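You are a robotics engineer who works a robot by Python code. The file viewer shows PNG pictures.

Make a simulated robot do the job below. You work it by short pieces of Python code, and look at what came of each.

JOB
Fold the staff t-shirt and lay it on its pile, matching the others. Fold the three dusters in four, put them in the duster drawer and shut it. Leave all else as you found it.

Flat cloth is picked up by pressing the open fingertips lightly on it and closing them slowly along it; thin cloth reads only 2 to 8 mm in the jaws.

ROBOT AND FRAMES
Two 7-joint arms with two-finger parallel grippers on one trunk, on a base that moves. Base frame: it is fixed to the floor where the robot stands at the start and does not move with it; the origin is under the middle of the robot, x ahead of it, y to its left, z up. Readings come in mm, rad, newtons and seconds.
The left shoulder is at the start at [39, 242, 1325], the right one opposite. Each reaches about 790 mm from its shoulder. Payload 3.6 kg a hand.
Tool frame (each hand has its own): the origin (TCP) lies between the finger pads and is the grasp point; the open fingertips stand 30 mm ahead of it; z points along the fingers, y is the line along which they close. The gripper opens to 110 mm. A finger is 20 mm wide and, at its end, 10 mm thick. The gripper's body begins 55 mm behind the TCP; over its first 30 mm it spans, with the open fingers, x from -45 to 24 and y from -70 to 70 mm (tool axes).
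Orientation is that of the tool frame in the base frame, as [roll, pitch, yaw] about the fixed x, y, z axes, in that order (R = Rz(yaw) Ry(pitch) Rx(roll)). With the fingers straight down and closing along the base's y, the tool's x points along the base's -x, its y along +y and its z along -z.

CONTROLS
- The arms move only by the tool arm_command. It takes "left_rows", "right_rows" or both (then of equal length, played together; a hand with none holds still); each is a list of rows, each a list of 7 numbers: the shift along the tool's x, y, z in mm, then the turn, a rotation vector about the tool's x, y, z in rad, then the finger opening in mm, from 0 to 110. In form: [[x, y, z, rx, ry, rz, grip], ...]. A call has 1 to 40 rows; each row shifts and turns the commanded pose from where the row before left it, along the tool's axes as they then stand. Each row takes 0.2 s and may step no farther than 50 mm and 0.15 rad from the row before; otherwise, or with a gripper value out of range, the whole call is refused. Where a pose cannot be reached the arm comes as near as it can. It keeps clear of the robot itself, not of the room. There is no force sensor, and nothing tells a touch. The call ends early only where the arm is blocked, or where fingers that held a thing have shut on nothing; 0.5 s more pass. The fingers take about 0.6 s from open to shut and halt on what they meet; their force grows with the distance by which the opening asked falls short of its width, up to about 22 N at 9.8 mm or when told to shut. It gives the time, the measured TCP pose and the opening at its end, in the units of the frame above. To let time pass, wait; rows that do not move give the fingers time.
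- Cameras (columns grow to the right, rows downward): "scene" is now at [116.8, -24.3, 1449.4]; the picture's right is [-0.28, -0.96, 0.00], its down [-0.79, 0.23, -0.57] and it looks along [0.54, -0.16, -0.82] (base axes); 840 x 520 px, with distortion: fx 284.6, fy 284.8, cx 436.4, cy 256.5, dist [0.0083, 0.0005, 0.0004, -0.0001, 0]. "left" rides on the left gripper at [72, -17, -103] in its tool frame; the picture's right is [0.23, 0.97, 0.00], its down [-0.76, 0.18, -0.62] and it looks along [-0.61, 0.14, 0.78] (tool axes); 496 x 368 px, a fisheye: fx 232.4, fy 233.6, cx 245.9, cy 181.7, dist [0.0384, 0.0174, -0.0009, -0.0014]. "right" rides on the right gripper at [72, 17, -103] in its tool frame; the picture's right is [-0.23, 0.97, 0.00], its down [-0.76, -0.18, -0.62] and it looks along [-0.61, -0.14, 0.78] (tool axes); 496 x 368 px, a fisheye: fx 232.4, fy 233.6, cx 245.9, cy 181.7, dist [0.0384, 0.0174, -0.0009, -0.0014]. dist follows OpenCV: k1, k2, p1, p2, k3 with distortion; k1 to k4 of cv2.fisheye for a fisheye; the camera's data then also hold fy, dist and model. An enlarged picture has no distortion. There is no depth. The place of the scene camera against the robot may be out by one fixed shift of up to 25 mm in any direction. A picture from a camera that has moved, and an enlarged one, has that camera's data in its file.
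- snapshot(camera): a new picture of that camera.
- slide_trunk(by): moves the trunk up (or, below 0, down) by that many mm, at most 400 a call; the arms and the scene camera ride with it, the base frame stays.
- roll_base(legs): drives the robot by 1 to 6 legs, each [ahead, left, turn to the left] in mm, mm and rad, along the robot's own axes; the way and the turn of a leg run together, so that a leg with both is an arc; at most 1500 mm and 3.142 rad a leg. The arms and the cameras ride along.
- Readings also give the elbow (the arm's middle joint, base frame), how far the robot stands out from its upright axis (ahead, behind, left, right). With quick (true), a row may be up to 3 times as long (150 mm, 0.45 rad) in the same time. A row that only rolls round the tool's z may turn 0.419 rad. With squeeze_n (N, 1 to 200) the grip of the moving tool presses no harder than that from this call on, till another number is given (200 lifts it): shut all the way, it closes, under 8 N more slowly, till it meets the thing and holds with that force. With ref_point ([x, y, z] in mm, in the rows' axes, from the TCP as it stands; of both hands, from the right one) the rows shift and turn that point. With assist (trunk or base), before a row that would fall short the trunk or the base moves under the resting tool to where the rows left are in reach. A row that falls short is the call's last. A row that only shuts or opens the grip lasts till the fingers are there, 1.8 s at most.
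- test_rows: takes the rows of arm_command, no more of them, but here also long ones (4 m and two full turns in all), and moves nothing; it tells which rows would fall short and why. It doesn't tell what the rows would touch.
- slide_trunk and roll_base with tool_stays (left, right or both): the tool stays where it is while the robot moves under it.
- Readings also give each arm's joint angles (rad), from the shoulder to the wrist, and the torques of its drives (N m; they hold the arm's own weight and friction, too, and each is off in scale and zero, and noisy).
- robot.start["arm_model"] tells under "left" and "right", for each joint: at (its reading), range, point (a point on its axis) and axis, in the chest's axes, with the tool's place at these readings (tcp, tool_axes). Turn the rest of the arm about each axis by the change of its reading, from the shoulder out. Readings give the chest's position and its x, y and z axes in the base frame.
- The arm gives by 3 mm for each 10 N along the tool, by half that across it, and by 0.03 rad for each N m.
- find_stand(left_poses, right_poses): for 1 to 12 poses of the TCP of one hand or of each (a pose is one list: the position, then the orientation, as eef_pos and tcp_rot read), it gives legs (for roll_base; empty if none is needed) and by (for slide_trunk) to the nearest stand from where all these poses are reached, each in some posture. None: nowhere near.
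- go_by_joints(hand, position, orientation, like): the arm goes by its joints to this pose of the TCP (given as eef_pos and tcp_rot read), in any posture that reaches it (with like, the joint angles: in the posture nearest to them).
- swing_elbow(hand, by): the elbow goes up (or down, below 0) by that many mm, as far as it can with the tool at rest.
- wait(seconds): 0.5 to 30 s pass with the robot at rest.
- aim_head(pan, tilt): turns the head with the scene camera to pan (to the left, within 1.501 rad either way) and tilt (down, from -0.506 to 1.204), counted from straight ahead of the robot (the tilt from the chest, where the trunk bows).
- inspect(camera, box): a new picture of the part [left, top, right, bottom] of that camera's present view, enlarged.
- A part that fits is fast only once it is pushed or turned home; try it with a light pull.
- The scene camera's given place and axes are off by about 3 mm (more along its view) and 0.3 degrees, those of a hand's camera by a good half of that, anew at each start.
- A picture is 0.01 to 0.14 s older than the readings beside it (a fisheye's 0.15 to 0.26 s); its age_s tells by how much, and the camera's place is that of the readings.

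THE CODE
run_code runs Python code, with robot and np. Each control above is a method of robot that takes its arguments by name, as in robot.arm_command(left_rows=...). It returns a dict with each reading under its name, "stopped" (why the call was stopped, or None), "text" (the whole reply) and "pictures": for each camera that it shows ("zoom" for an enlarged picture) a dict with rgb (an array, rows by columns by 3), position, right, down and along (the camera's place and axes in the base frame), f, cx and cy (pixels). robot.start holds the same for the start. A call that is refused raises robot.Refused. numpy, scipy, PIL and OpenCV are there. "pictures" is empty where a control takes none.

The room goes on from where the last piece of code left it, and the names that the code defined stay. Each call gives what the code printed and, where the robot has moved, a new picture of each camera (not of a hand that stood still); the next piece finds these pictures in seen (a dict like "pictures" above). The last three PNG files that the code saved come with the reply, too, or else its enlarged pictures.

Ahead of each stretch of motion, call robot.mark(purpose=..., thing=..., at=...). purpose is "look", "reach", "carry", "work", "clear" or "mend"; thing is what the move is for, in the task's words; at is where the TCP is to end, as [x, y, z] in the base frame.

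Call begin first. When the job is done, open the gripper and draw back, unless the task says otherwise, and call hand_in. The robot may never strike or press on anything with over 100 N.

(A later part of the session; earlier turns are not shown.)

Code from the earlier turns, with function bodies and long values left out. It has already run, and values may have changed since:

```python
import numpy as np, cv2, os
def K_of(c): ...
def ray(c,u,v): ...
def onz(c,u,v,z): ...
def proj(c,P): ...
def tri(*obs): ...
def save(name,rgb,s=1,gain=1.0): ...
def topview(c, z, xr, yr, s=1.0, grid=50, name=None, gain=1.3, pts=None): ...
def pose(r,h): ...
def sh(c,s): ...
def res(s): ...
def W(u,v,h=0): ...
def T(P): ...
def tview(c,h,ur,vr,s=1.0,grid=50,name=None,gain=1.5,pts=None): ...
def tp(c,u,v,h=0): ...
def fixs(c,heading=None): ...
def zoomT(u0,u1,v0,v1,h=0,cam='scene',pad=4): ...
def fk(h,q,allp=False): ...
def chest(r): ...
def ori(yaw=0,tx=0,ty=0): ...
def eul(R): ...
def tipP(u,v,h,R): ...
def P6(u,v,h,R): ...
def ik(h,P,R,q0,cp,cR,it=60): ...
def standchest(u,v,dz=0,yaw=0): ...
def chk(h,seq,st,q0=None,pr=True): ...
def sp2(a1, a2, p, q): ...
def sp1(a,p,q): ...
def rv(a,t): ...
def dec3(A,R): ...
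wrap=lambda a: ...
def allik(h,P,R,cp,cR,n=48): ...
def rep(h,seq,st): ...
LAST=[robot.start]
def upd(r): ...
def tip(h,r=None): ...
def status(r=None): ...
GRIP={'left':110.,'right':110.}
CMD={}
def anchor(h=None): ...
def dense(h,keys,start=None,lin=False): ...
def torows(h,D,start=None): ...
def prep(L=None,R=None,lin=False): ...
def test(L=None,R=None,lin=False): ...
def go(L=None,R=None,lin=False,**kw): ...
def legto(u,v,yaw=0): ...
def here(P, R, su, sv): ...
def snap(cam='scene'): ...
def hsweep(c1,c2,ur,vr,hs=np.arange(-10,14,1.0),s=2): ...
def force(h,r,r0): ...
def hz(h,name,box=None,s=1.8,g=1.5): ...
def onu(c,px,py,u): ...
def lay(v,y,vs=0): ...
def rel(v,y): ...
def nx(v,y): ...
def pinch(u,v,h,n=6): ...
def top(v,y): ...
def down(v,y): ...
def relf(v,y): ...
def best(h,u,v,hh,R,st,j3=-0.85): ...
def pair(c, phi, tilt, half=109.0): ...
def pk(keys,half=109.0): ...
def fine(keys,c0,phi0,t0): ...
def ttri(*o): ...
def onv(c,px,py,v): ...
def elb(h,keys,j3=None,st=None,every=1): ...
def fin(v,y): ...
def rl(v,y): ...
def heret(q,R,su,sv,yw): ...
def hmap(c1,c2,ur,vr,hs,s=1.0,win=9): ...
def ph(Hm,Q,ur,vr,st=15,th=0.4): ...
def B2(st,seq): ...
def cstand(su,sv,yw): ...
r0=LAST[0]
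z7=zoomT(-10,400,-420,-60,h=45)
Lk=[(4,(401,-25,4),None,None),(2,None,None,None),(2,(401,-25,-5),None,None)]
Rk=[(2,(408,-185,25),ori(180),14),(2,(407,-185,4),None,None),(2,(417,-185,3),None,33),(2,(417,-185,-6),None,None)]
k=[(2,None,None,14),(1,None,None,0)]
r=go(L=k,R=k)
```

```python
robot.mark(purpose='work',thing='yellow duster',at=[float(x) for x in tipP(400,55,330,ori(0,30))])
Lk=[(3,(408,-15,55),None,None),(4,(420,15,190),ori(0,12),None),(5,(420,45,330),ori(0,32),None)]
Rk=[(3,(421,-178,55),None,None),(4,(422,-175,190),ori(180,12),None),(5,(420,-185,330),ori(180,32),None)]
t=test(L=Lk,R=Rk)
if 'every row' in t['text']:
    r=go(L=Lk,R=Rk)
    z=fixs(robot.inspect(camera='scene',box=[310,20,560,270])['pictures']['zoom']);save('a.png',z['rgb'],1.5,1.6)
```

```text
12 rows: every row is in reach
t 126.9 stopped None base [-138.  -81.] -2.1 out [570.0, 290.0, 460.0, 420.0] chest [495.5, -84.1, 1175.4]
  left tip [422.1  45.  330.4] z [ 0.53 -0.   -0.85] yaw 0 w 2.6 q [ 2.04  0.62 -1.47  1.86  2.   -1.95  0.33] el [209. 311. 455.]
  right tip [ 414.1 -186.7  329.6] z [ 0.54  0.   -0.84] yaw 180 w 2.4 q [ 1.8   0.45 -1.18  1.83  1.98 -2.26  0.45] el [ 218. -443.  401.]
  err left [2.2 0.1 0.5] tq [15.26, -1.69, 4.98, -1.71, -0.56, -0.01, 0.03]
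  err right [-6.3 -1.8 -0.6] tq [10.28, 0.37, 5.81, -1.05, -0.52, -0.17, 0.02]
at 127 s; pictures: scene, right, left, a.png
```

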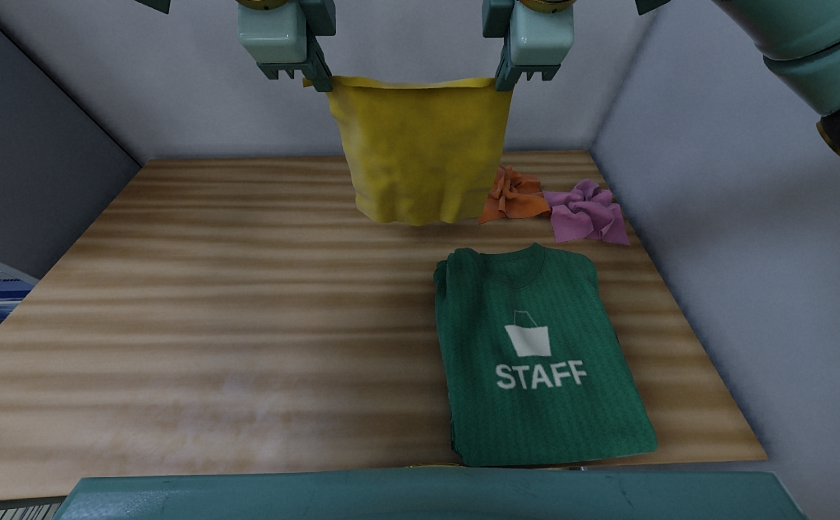

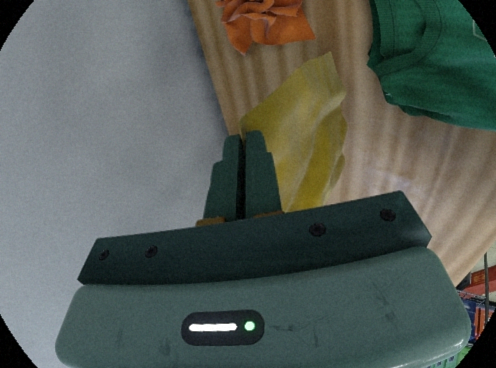

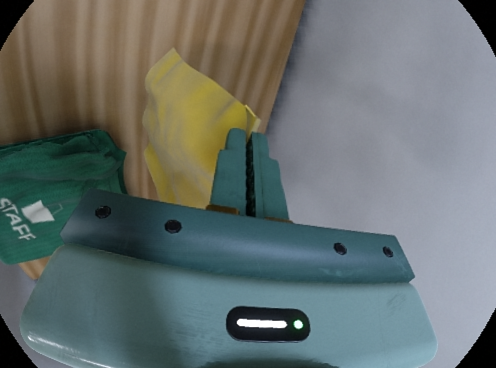

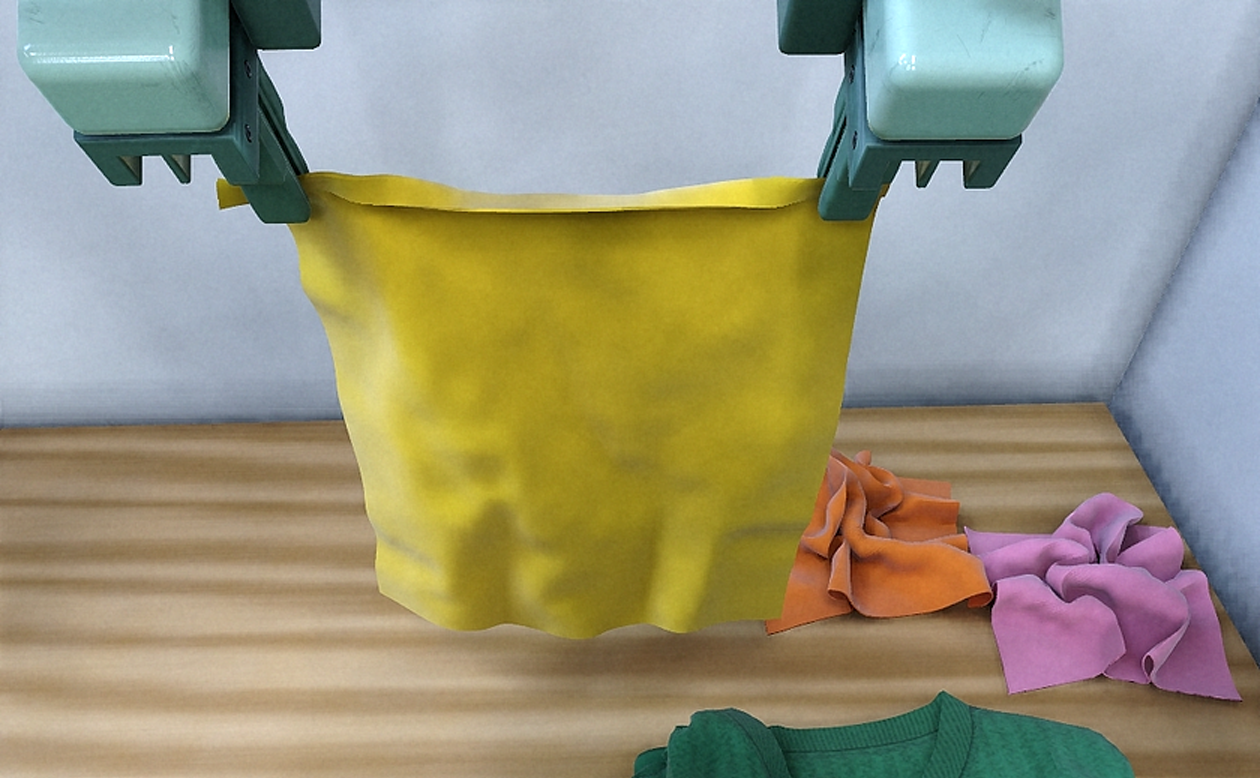

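```python
anchor()
cl=snap('left');cr=snap('right')
print(ttri((z,378/1.5,590/1.5),(cl,173,48)),ttri((z,782/1.5,618/1.5),(cr,331,52)))
for p in((220,195),(888,195),(560,210),(560,195),(580,638)): print(onu(z,p[0]/1.5,p[1]/1.5,412))
```

```text
(array([441.,  61.,  82.]), [2.3, 2.3]) (array([ 424., -195.,   65.]), [3.2, 3.2])
[412.  64. 329.]
[ 412. -205.  325.]
[412. -71. 321.]
[412. -71. 327.]
[412. -66.  61.]
at 129 s; pictures: none, as the robot has not moved
```

```python
r=upd(robot.roll_base(legs=[legto(-195,150,0)]));anchor();status()
def cen():
    a,b=tip('left'),tip('right');return (a+b)/2,np.linalg.norm(a-b)/2,np.degrees(np.arctan2(b[0]-a[0],a[1]-b[1]))
c0,hf,ph0=cen();print(c0,hf,ph0)
def fold1(vc,ue=400):
    return [(3,(ue+35,vc,285),0,32,None),(2,(ue+15,vc,245),0,28,None),(5,(ue-115,vc,140),0,12,None),(4,(ue-195,vc,88),0,3,None),(3,(ue-145,vc,108),0,0,None),(3,(ue-75,vc,80),0,-5,None)]
K=fine(fold1(150),c0,ph0,32)
t=test(**pk(K,119))
if 'every row' in t['text']:
    r=go(**pk(K,119))
    zs=zoomT(200,470,-20,320,h=0);save('a.png',zs['rgb'],1.4,1.6)
    tview(snap('left'),0,(200,470),(170,340),s=2.5,name='b.png');tview(snap('right'),0,(200,470),(-40,130),s=2.5,name='c.png')
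```

```text
t 130.5 stopped None base [-199.  153.] 0.3 out [570.0, 300.0, 460.0, 420.0] chest [421.6, 148.1, 1175.3]
  left tip [359.1 300.6 330.2] z [ 0.53  0.01 -0.85] yaw 2 w 2.6 q [ 2.04  0.62 -1.47  1.87  2.   -1.95  0.33] el [136. 557. 455.]
  right tip [360.3  68.2 329.6] z [ 0.54  0.02 -0.84] yaw -178 w 2.4 q [ 1.8   0.45 -1.18  1.83  1.98 -2.26  0.45] el [ 174. -196.  401.]
[359.68074101 184.37376093 329.8993604 ] 116.1994567530053 0.2978978823677772
20 rows: every row is in reach
t 135.2 stopped None base [-199.  153.] 0.3 out [600.0, 300.0, 410.0, 430.0] chest [421.8, 146.4, 1174.7]
  left tip [324.9 267.3  80.2] z [-0.08  0.   -1.  ] yaw 0 w 2.6 q [ 1.6   0.42 -1.6   1.46  2.11 -1.84  0.05] el [173. 500. 330.]
  right tip [324.4  29.6  80.3] z [-0.09  0.   -1.  ] yaw -180 w 2.4 q [ 1.37  0.45 -1.26  1.5   2.06 -2.15  0.17] el [ 161. -195.  276.]
  err left [-0.3 -1.7  0.2] tq [18.0, 0.31, 4.97, 0.66, -0.08, 0.14, 0.07]
  err right [-0.6 -1.5  0.3] tq [10.97, 0.95, 5.72, 2.7, -0.1, 0.05, 0.06]
at 136 s; pictures: scene, right, left, a.png, b.png, c.png
```

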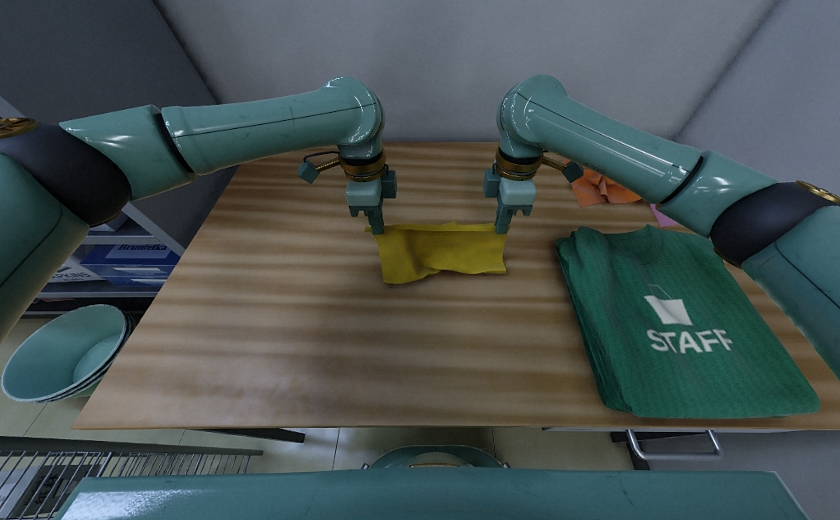

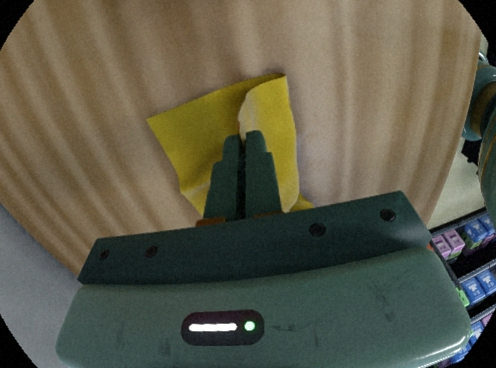

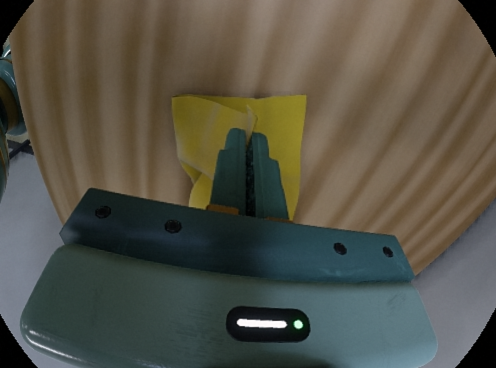

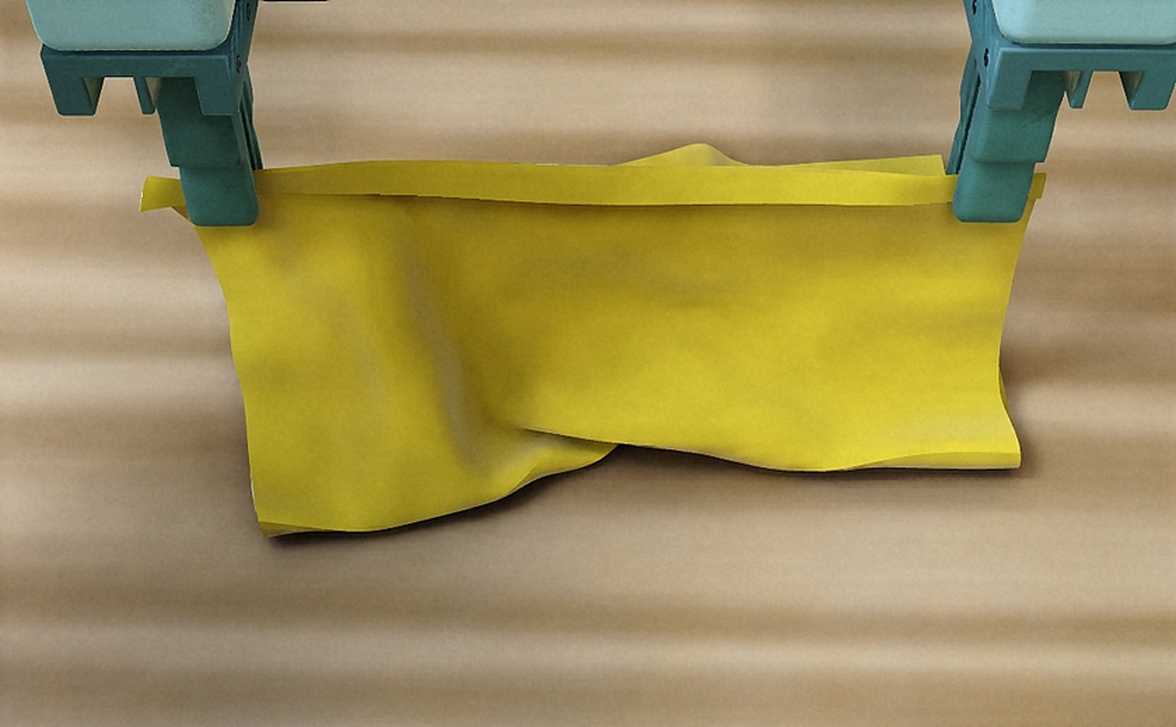

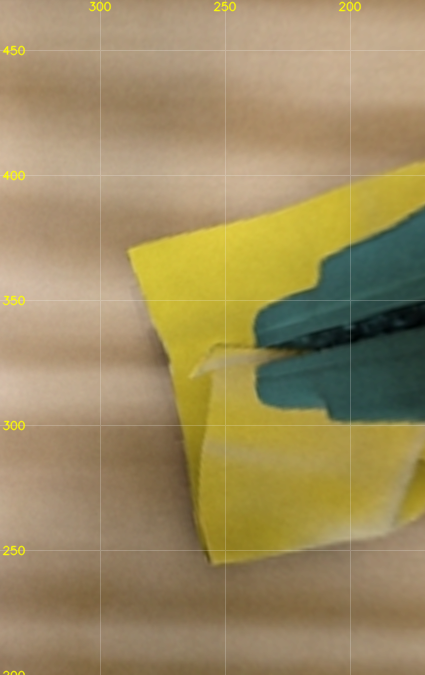

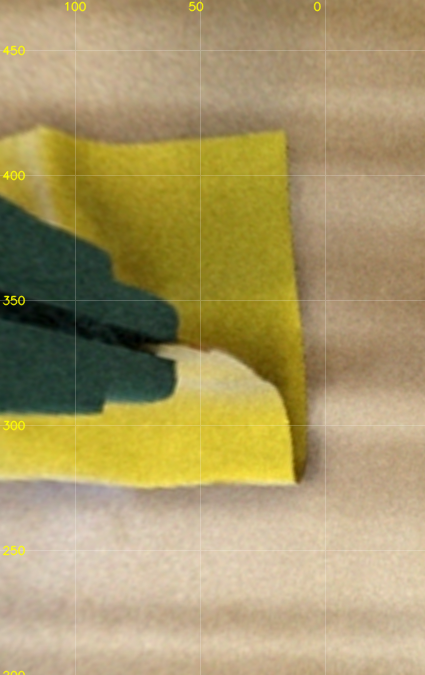

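```python
c0,hf,ph0=cen()
K=fine([(3,(230,150,85),0,-3,None),(4,(130,150,45),0,-6,None),(2,(100,150,35),0,-8,None)],(325,150,80),0,-5)
t=test(**pk(K,119))
if 'every row' in t['text']:
    robot.mark(purpose='mend',thing='yellow duster: ruck in the lower half',at=[float(x) for x in tipP(100,269,35,ori(0))])
    r=go(**pk(K,119))
    zs=zoomT(60,440,-20,320,h=0);tview(zs,0,(40,460),(-40,340),s=2,name='a.png')
```

```text
9 rows: every row is in reach
t 137.9 stopped None base [-199.  153.] 0.3 out [410.0, 300.0, 460.0, 480.0] chest [421.5, 146.0, 1175.7]
  left tip [100.3 267.1  35.4] z [-0.14 -0.   -0.99] yaw 0 w 2.6 q [ 1.49  0.6  -1.78  2.27  1.86 -1.71  0.64] el [143. 553. 301.]
  right tip [100.4  29.4  35.1] z [-0.14  0.   -0.99] yaw 180 w 2.4 q [ 1.18  0.68 -1.46  2.3   1.93 -2.05  0.71] el [ 108. -259.  239.]
  err left [ 0.3 -1.9  0.4] tq [12.84, -0.32, 4.09, 1.84, 0.16, 0.16, -0.02]
  err right [ 0.5 -1.6  0.1] tq [7.02, 0.73, 4.29, 3.36, 0.03, 0.15, 0.01]
at 138 s; pictures: scene, right, left, a.png
```

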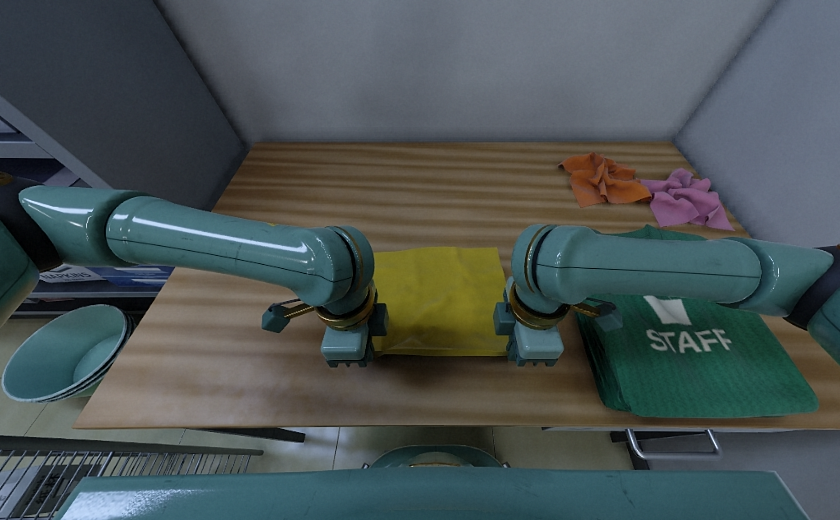

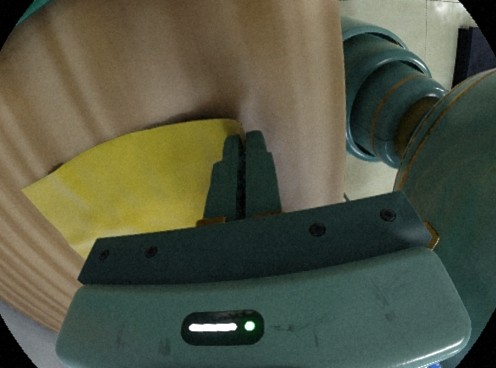

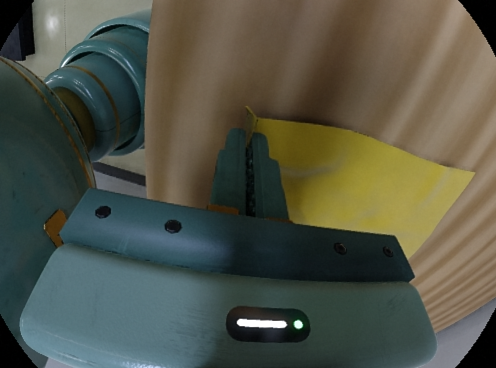

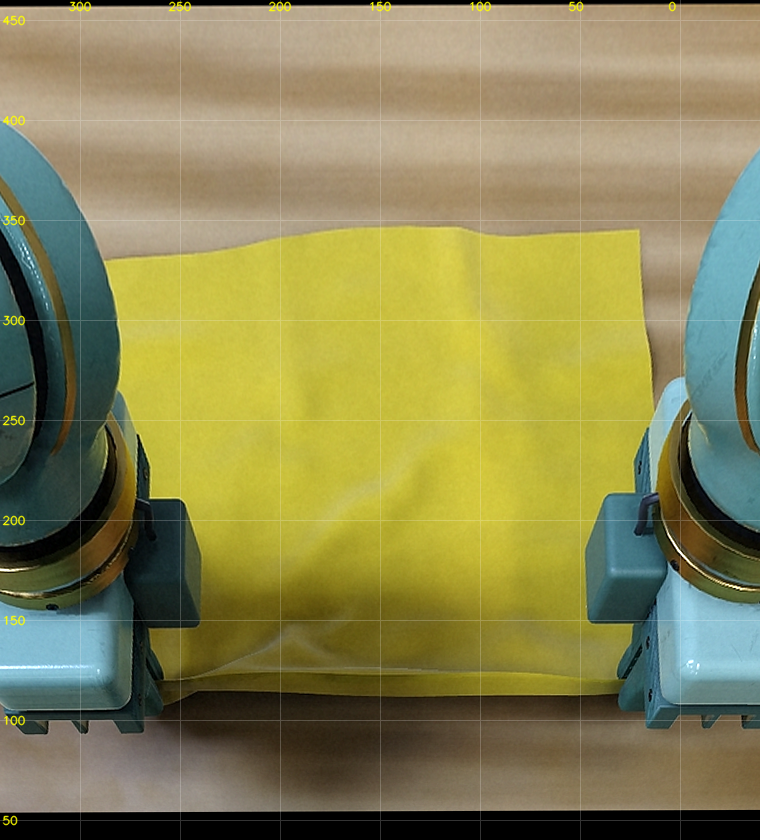

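```python
robot.mark(purpose='work',thing='yellow duster',at=[float(x) for x in tipP(294,272,8,ori(0,-12))])
K=fine([(2,(135,151,72),1,-6,None),(3,(200,152,98),3,-6,None),(3,(265,154,70),5,-10,None),(3,(306,155,10),6.5,-14,None)],(100,150,35),0,-8)
t=test(**pk(K,119))
if 'every row' in t['text']:
    r=go(**pk(K,119))
    zs=zoomT(160,400,-20,320,h=0);tview(zs,5,(150,420),(-40,340),s=2.5,name='a.png')
    tview(snap('left'),0,(150,420),(170,340),s=2.5,name='b.png');tview(snap('right'),0,(150,420),(-40,130),s=2.5,name='c.png')
```

```text
11 rows: every row is in reach
t 141.3 stopped None base [-199.  153.] 0.3 out [620.0, 300.0, 400.0, 390.0] chest [421.8, 146.3, 1175.3]
  left tip [293.  272.7  10.3] z [-0.24 -0.02 -0.97] yaw 7 w 2.6 q [ 1.47  0.41 -1.64  1.37  2.13 -1.78  0.05] el [166. 496. 291.]
  right tip [320.2  36.1   9.1] z [-0.24 -0.03 -0.97] yaw -174 w 2.4 q [ 1.26  0.31 -1.25  1.21  2.01 -2.16 -0.08] el [ 159. -153.  240.]
  err left [ 0.5 -0.6  0.3] tq [18.24, 0.32, 4.49, 0.94, 0.14, 0.07, 0.05]
  err right [ 0.7 -0.6 -0.9] tq [11.54, -0.2, 4.81, 3.99, -0.03, -0.04, 0.03]
at 141 s; pictures: scene, right, left, a.png, b.png, c.png
```

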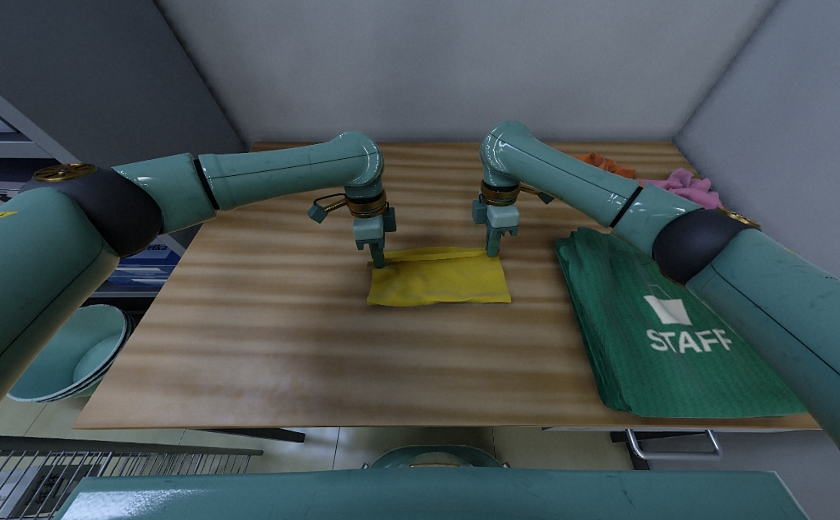

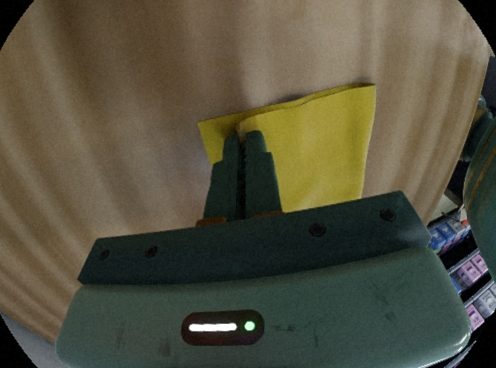

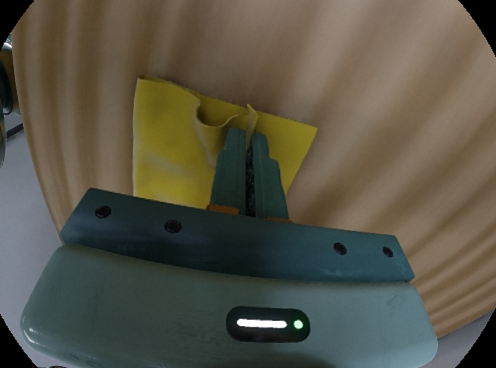

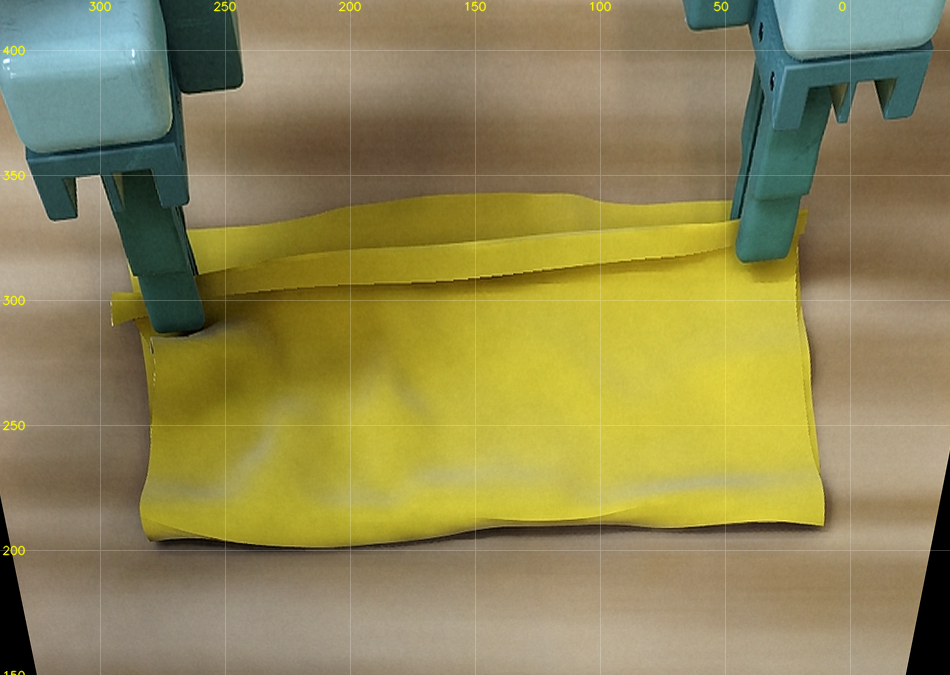

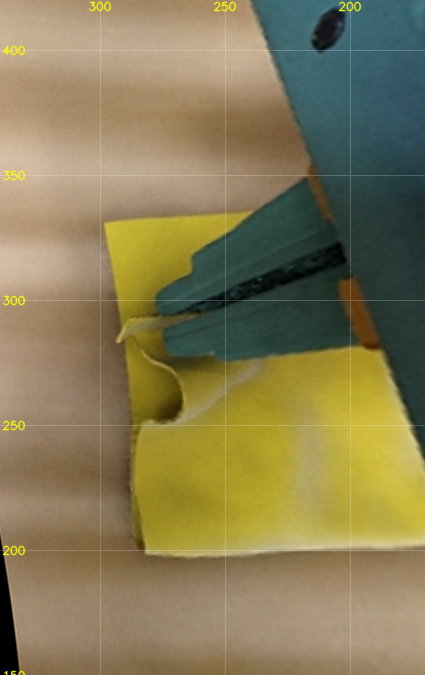

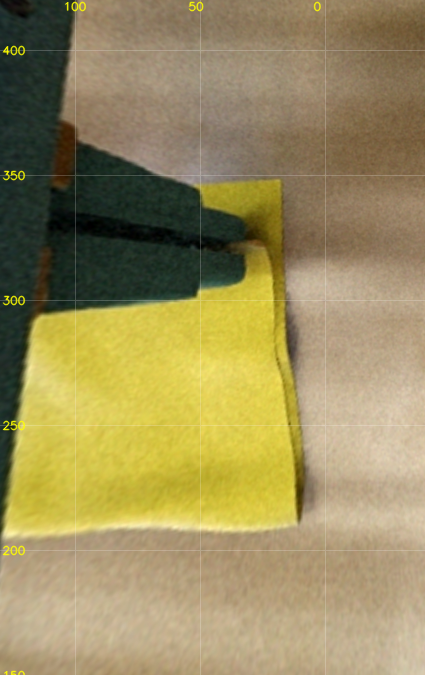

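```python
RL_,RR_=CMD['left'][1],CMD['right'][1]
r=go(L=[(2,(306,273,8),None,None),(2,(308,273,9),None,24),(2,(322,275,40),None,30)],R=[(2,(324,36,8),None,None),(2,(326,36,9),None,24),(2,(340,36,40),None,30)])
robot.mark(purpose='reach',thing='yellow duster',at=[float(x) for x in tipP(272,151,0,ori(90))])
Lk=[(4,(330,330,110),ori(0,5),38),(5,(330,400,130),ori(0,10),38)]
Rk=[(6,(310,95,85),ori(140,-5),40),(6,(274,150,50),ori(92),44)]
r=go(L=Lk,R=Rk)
zs=zoomT(160,400,-20,320,h=0);tview(zs,3,(150,420),(-40,340),s=2.5,name='a.png')
tview(snap('right'),0,(150,420),(-40,340),s=2,name='c.png');
```

```text
t 142.8 stopped None base [-199.  153.] 0.3 out [640.0, 300.0, 390.0, 380.0] chest [421.6, 146.1, 1175.3]
  left tip [322.6 274.7  40.1] z [-0.24 -0.02 -0.97] yaw 6 w 30.0 q [ 1.52  0.36 -1.61  1.25  2.21 -1.86  0.01] el [174. 482. 308.]
  right tip [340.6  35.   40.2] z [-0.24 -0.03 -0.97] yaw -174 w 29.6 q [ 1.34  0.28 -1.25  1.12  2.09 -2.22 -0.09] el [ 171. -144.  262.]
  err left [ 0.5 -0.5  0.1] tq [18.81, -1.27, 4.5, 0.54, 0.15, 0.11, 0.02]
  err right [ 0.6 -1.   0.2] tq [12.14, -1.29, 4.69, 3.35, 0.04, -0.03, 0.04]
t 145.7 stopped None base [-199.  153.] 0.3 out [570.0, 300.0, 530.0, 340.0] chest [421.4, 146.2, 1176.0]
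  left tip [330.3 399.1 130.7] z [ 0.17  0.   -0.98] yaw 0 w 38.0 q [ 1.63  0.87 -1.52  1.83  1.91 -1.77 -0.06] el [102. 617. 351.]
  right tip [274.5 149.4  49.9] z [ 0. -0. -1.] yaw 92 w 42.6 q [ 1.5   0.22 -1.6   1.56  1.91 -1.8   1.88] el [ 185. -124.  300.]
  err left [ 0.3 -0.9  0.7] tq [15.56, -0.35, 5.2, 0.35, -0.22, 0.18, 0.01]
  err right [ 0.4 -0.5 -0.1] tq [10.51, -1.55, 6.14, 1.24, -0.04, 0.1, 0.01]
at 146 s; pictures: scene, right, left, a.png, c.png
```

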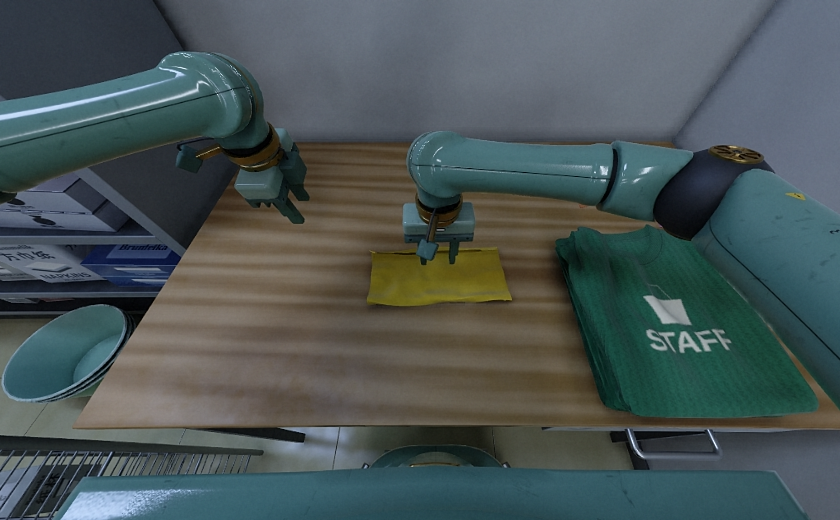

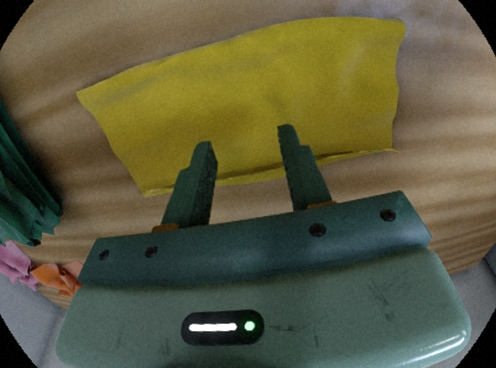

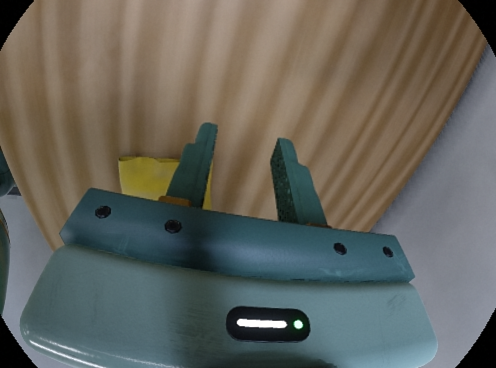

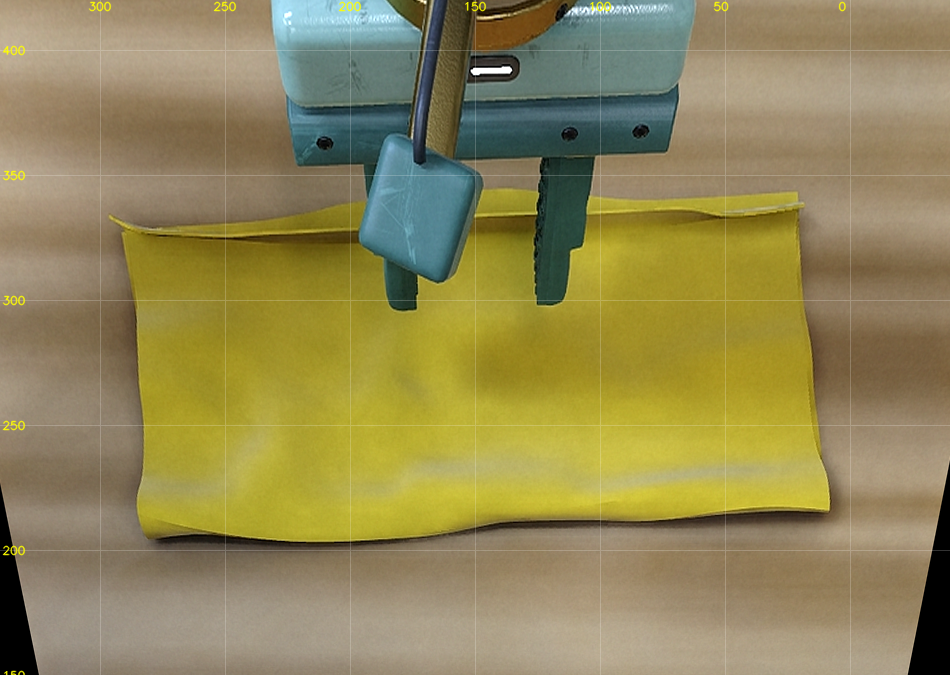

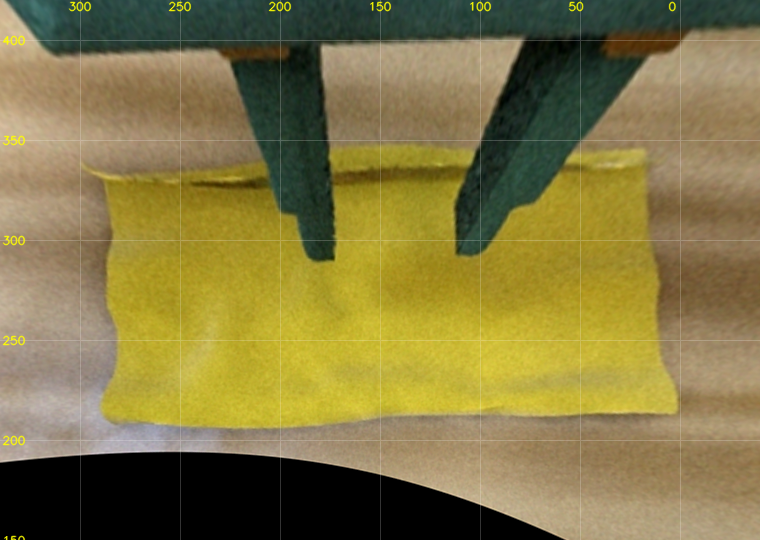

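```python
r0=LAST[0]
r=go(R=[(3,(273,149,9),ori(92.5),42),(2,(273,149,-4.8),None,None)]);print(force('right',r,r0))
r=go(R=[(2,None,None,16),(1,None,None,0)])
robot.mark(purpose='work',thing='yellow duster',at=[float(x) for x in tipP(160,15,8,ori(180,20))])
r=go(R=[(3,(278,142,55),ori(100),None),(5,(315,90,135),ori(140,5),None),(5,(345,15,138),ori(180,12),None)])
z=fixs(robot.inspect(camera='scene',box=[440,110,640,290])['pictures']['zoom']);save('a.png',z['rgb'],1.3,1.6)
hz('right','c.png',box=[150,40,350,220],s=1.5,g=2);
```

```text
t 147.2 stopped None base [-199.  153.] 0.3 out [570.0, 300.0, 530.0, 340.0] chest [421.1, 146.2, 1175.8]
  left tip [330.  399.2 130.7] z [ 0.17  0.   -0.98] yaw 0 w 38.0 q [ 1.63  0.87 -1.52  1.83  1.91 -1.77 -0.06] el [102. 617. 351.]
  right tip [273.4 148.8  -3.8] z [ 0. -0. -1.] yaw 92 w 41.6 q [ 1.38  0.2  -1.6   1.49  1.76 -1.74  1.81] el [ 174. -119.  263.]
  err right [ 0.3 -0.1  1. ] tq [9.44, -2.22, 4.37, 2.07, 0.08, 0.09, 0.04]
[ 1.4 -0.1  2.5]
t 149.1 stopped None base [-199.  153.] 0.3 out [570.0, 300.0, 530.0, 340.0] chest [421.2, 146.1, 1175.7]
  left tip [330.1 399.  130.9] z [ 0.17  0.   -0.98] yaw 0 w 38.0 q [ 1.63  0.87 -1.52  1.83  1.91 -1.77 -0.06] el [102. 617. 351.]
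  right tip [273.6 148.7  -3.8] z [-0. -0. -1.] yaw 92 w 9.0 q [ 1.38  0.2  -1.6   1.48  1.77 -1.74  1.8 ] el [ 174. -118.  263.]
  err right [ 0.7 -0.2  1. ] tq [9.43, -2.82, 4.32, 2.77, 0.1, 0.2, 0.06]
t 152.2 stopped None base [-199.  153.] 0.3 out [580.0, 300.0, 530.0, 460.0] chest [421.6, 146.1, 1175.4]
  left tip [330.3 399.  130.7] z [ 0.17  0.   -0.98] yaw 0 w 38.0 q [ 1.63  0.87 -1.52  1.83  1.91 -1.77 -0.06] el [102. 617. 350.]
  right tip [345.9  14.2 138.1] z [ 0.21  0.   -0.98] yaw 180 w 8.0 q [ 1.44  0.57 -1.25  1.75  1.87 -2.07  0.22] el [ 152. -230.  302.]
  err right [ 0.9 -0.9  0.1] tq [11.03, 0.19, 5.87, 1.56, -0.19, -0.05, 0.05]
at 153 s; pictures: scene, right, a.png, c.png
```

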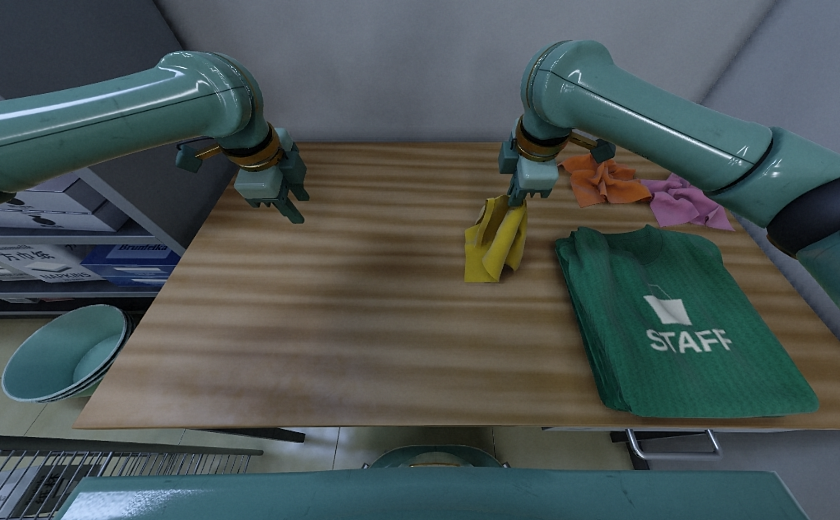

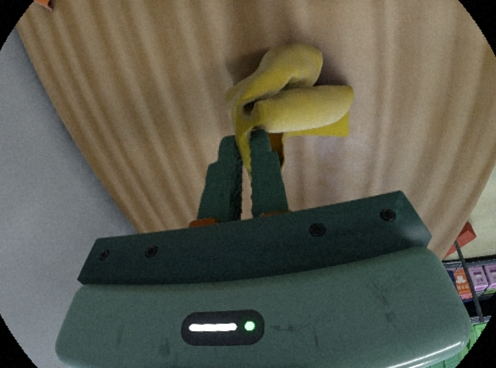

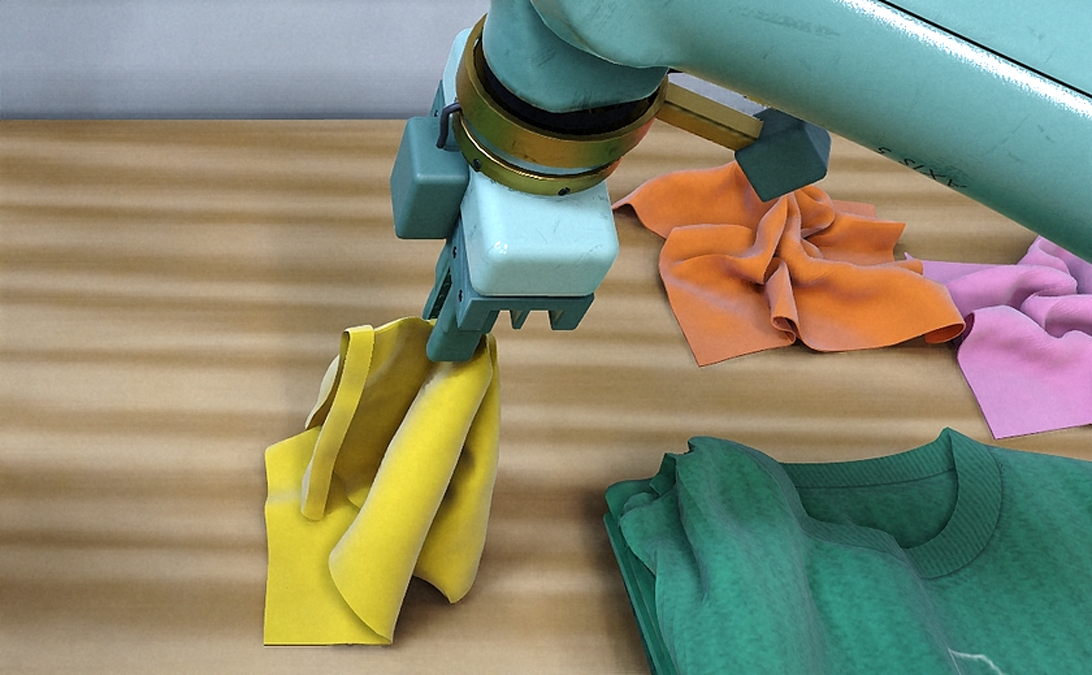

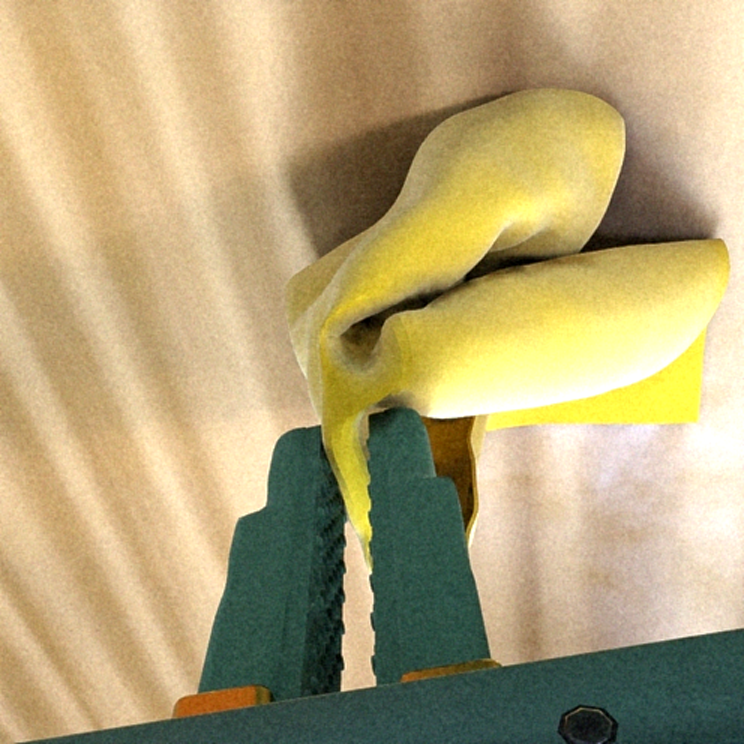

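```python
z=fixs(robot.inspect(camera='scene',box=[455,185,545,295])['pictures']['zoom']);save('a.png',z['rgb'],1.8,1.6)
tview(z,0,(200,460),(-80,160),s=2.5,name='b.png');save('c.png',snap('left')['rgb'],2,1.6)
```

```text
at 153 s; pictures: a.png, b.png, c.png
```

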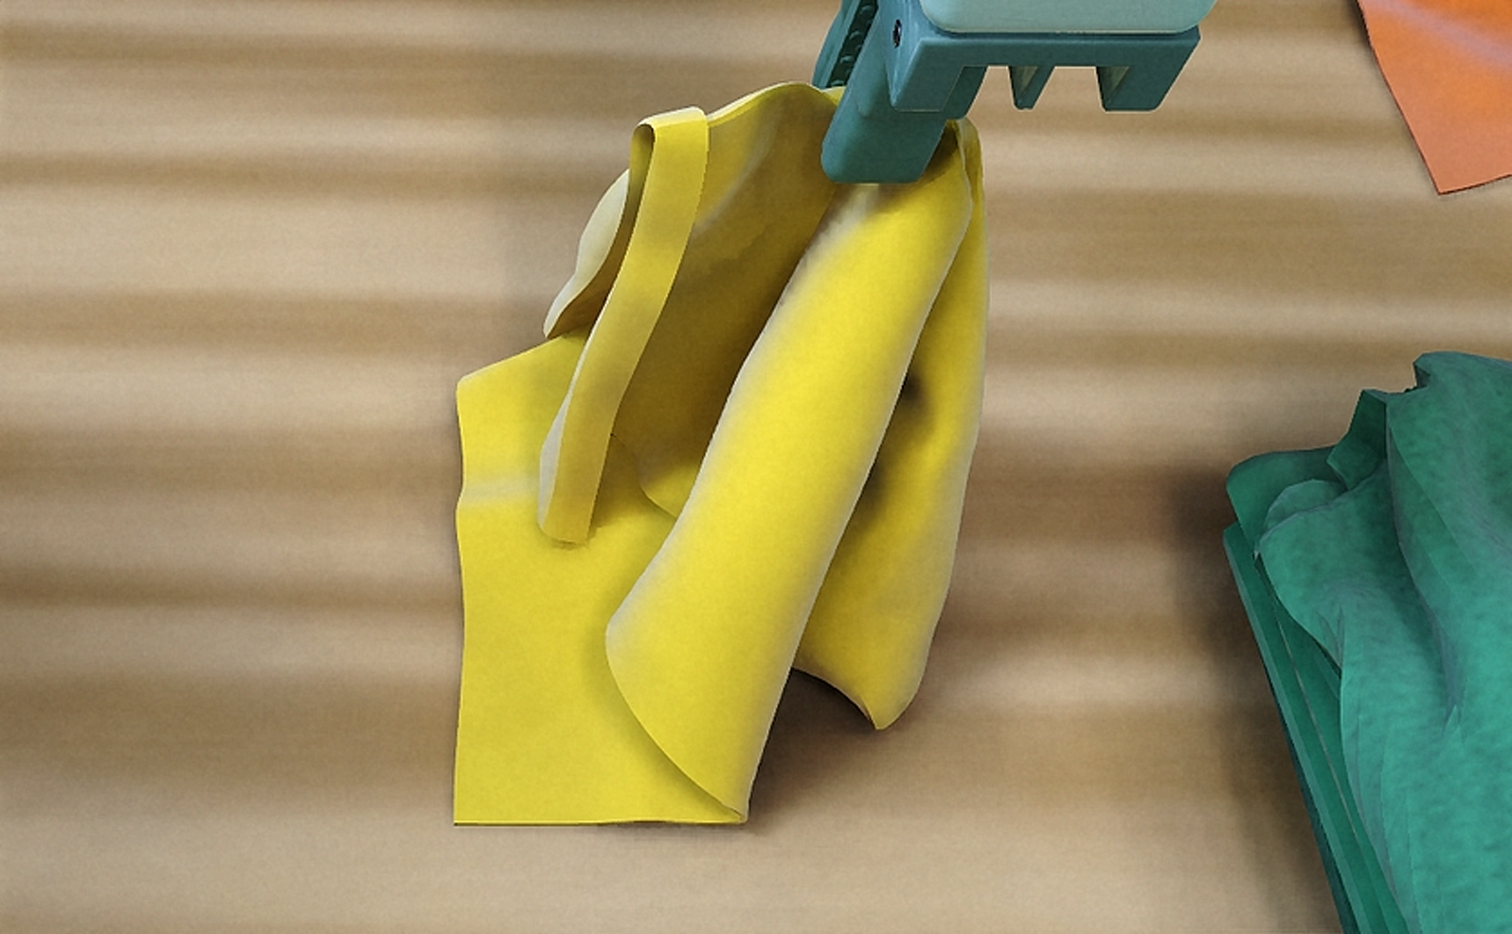

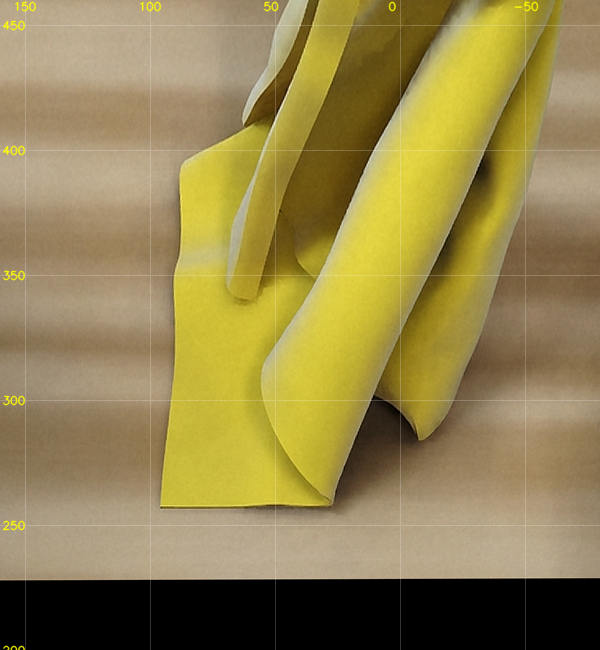

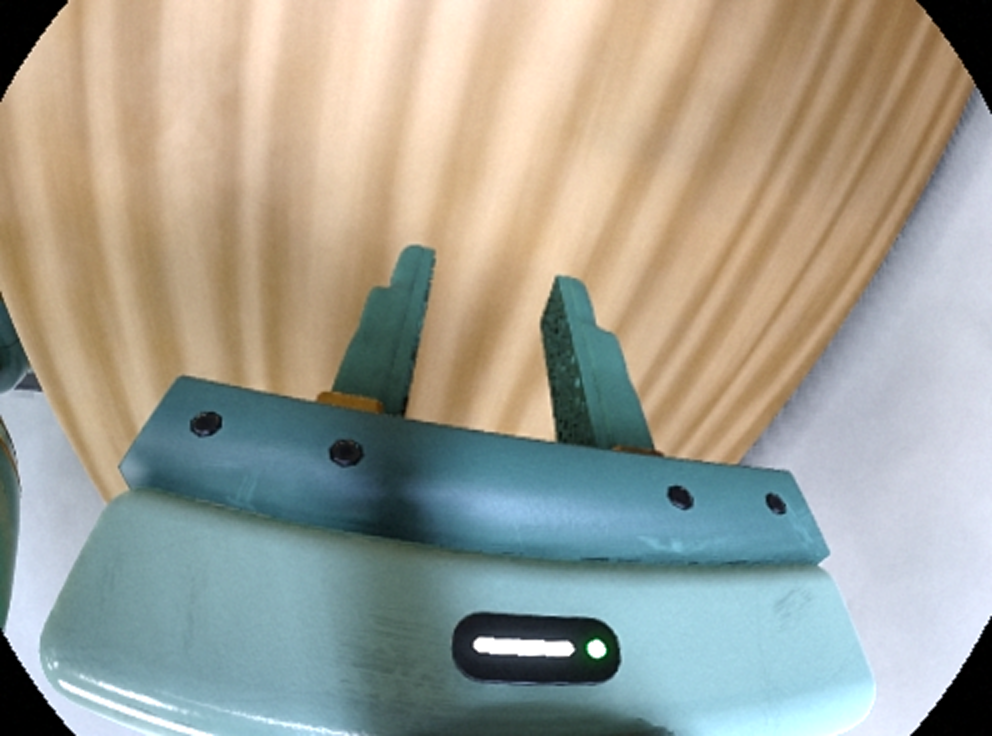

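```python
import inspect as _i
status()
```

```text
t 152.2 stopped None base [-199.  153.] 0.3 out [580.0, 300.0, 530.0, 460.0] chest [421.6, 146.1, 1175.4]
  left tip [330.3 399.  130.7] z [ 0.17  0.   -0.98] yaw 0 w 38.0 q [ 1.63  0.87 -1.52  1.83  1.91 -1.77 -0.06] el [102. 617. 350.]
  right tip [345.9  14.2 138.1] z [ 0.21  0.   -0.98] yaw 180 w 8.0 q [ 1.44  0.57 -1.25  1.75  1.87 -2.07  0.22] el [ 152. -230.  302.]
at 153 s; pictures: none, as the robot has not moved
```

```python
sc=snap('scene'); print(type(sc), sc.keys() if isinstance(sc,dict) else None)
save('s.png',sc['rgb'],1.6,1.3)
l=snap('left'); r_=snap('right')
save('l.png',l['rgb'],1.8,1.4); save('r.png',r_['rgb'],1.8,1.4)
```

```text
<class 'dict'> dict_keys(['position', 'right', 'down', 'along', 'f', 'cx', 'cy', 'fy', 'dist', 'model', 'age_s', 'rgb'])
at 153 s; pictures: s.png, l.png, r.png
```

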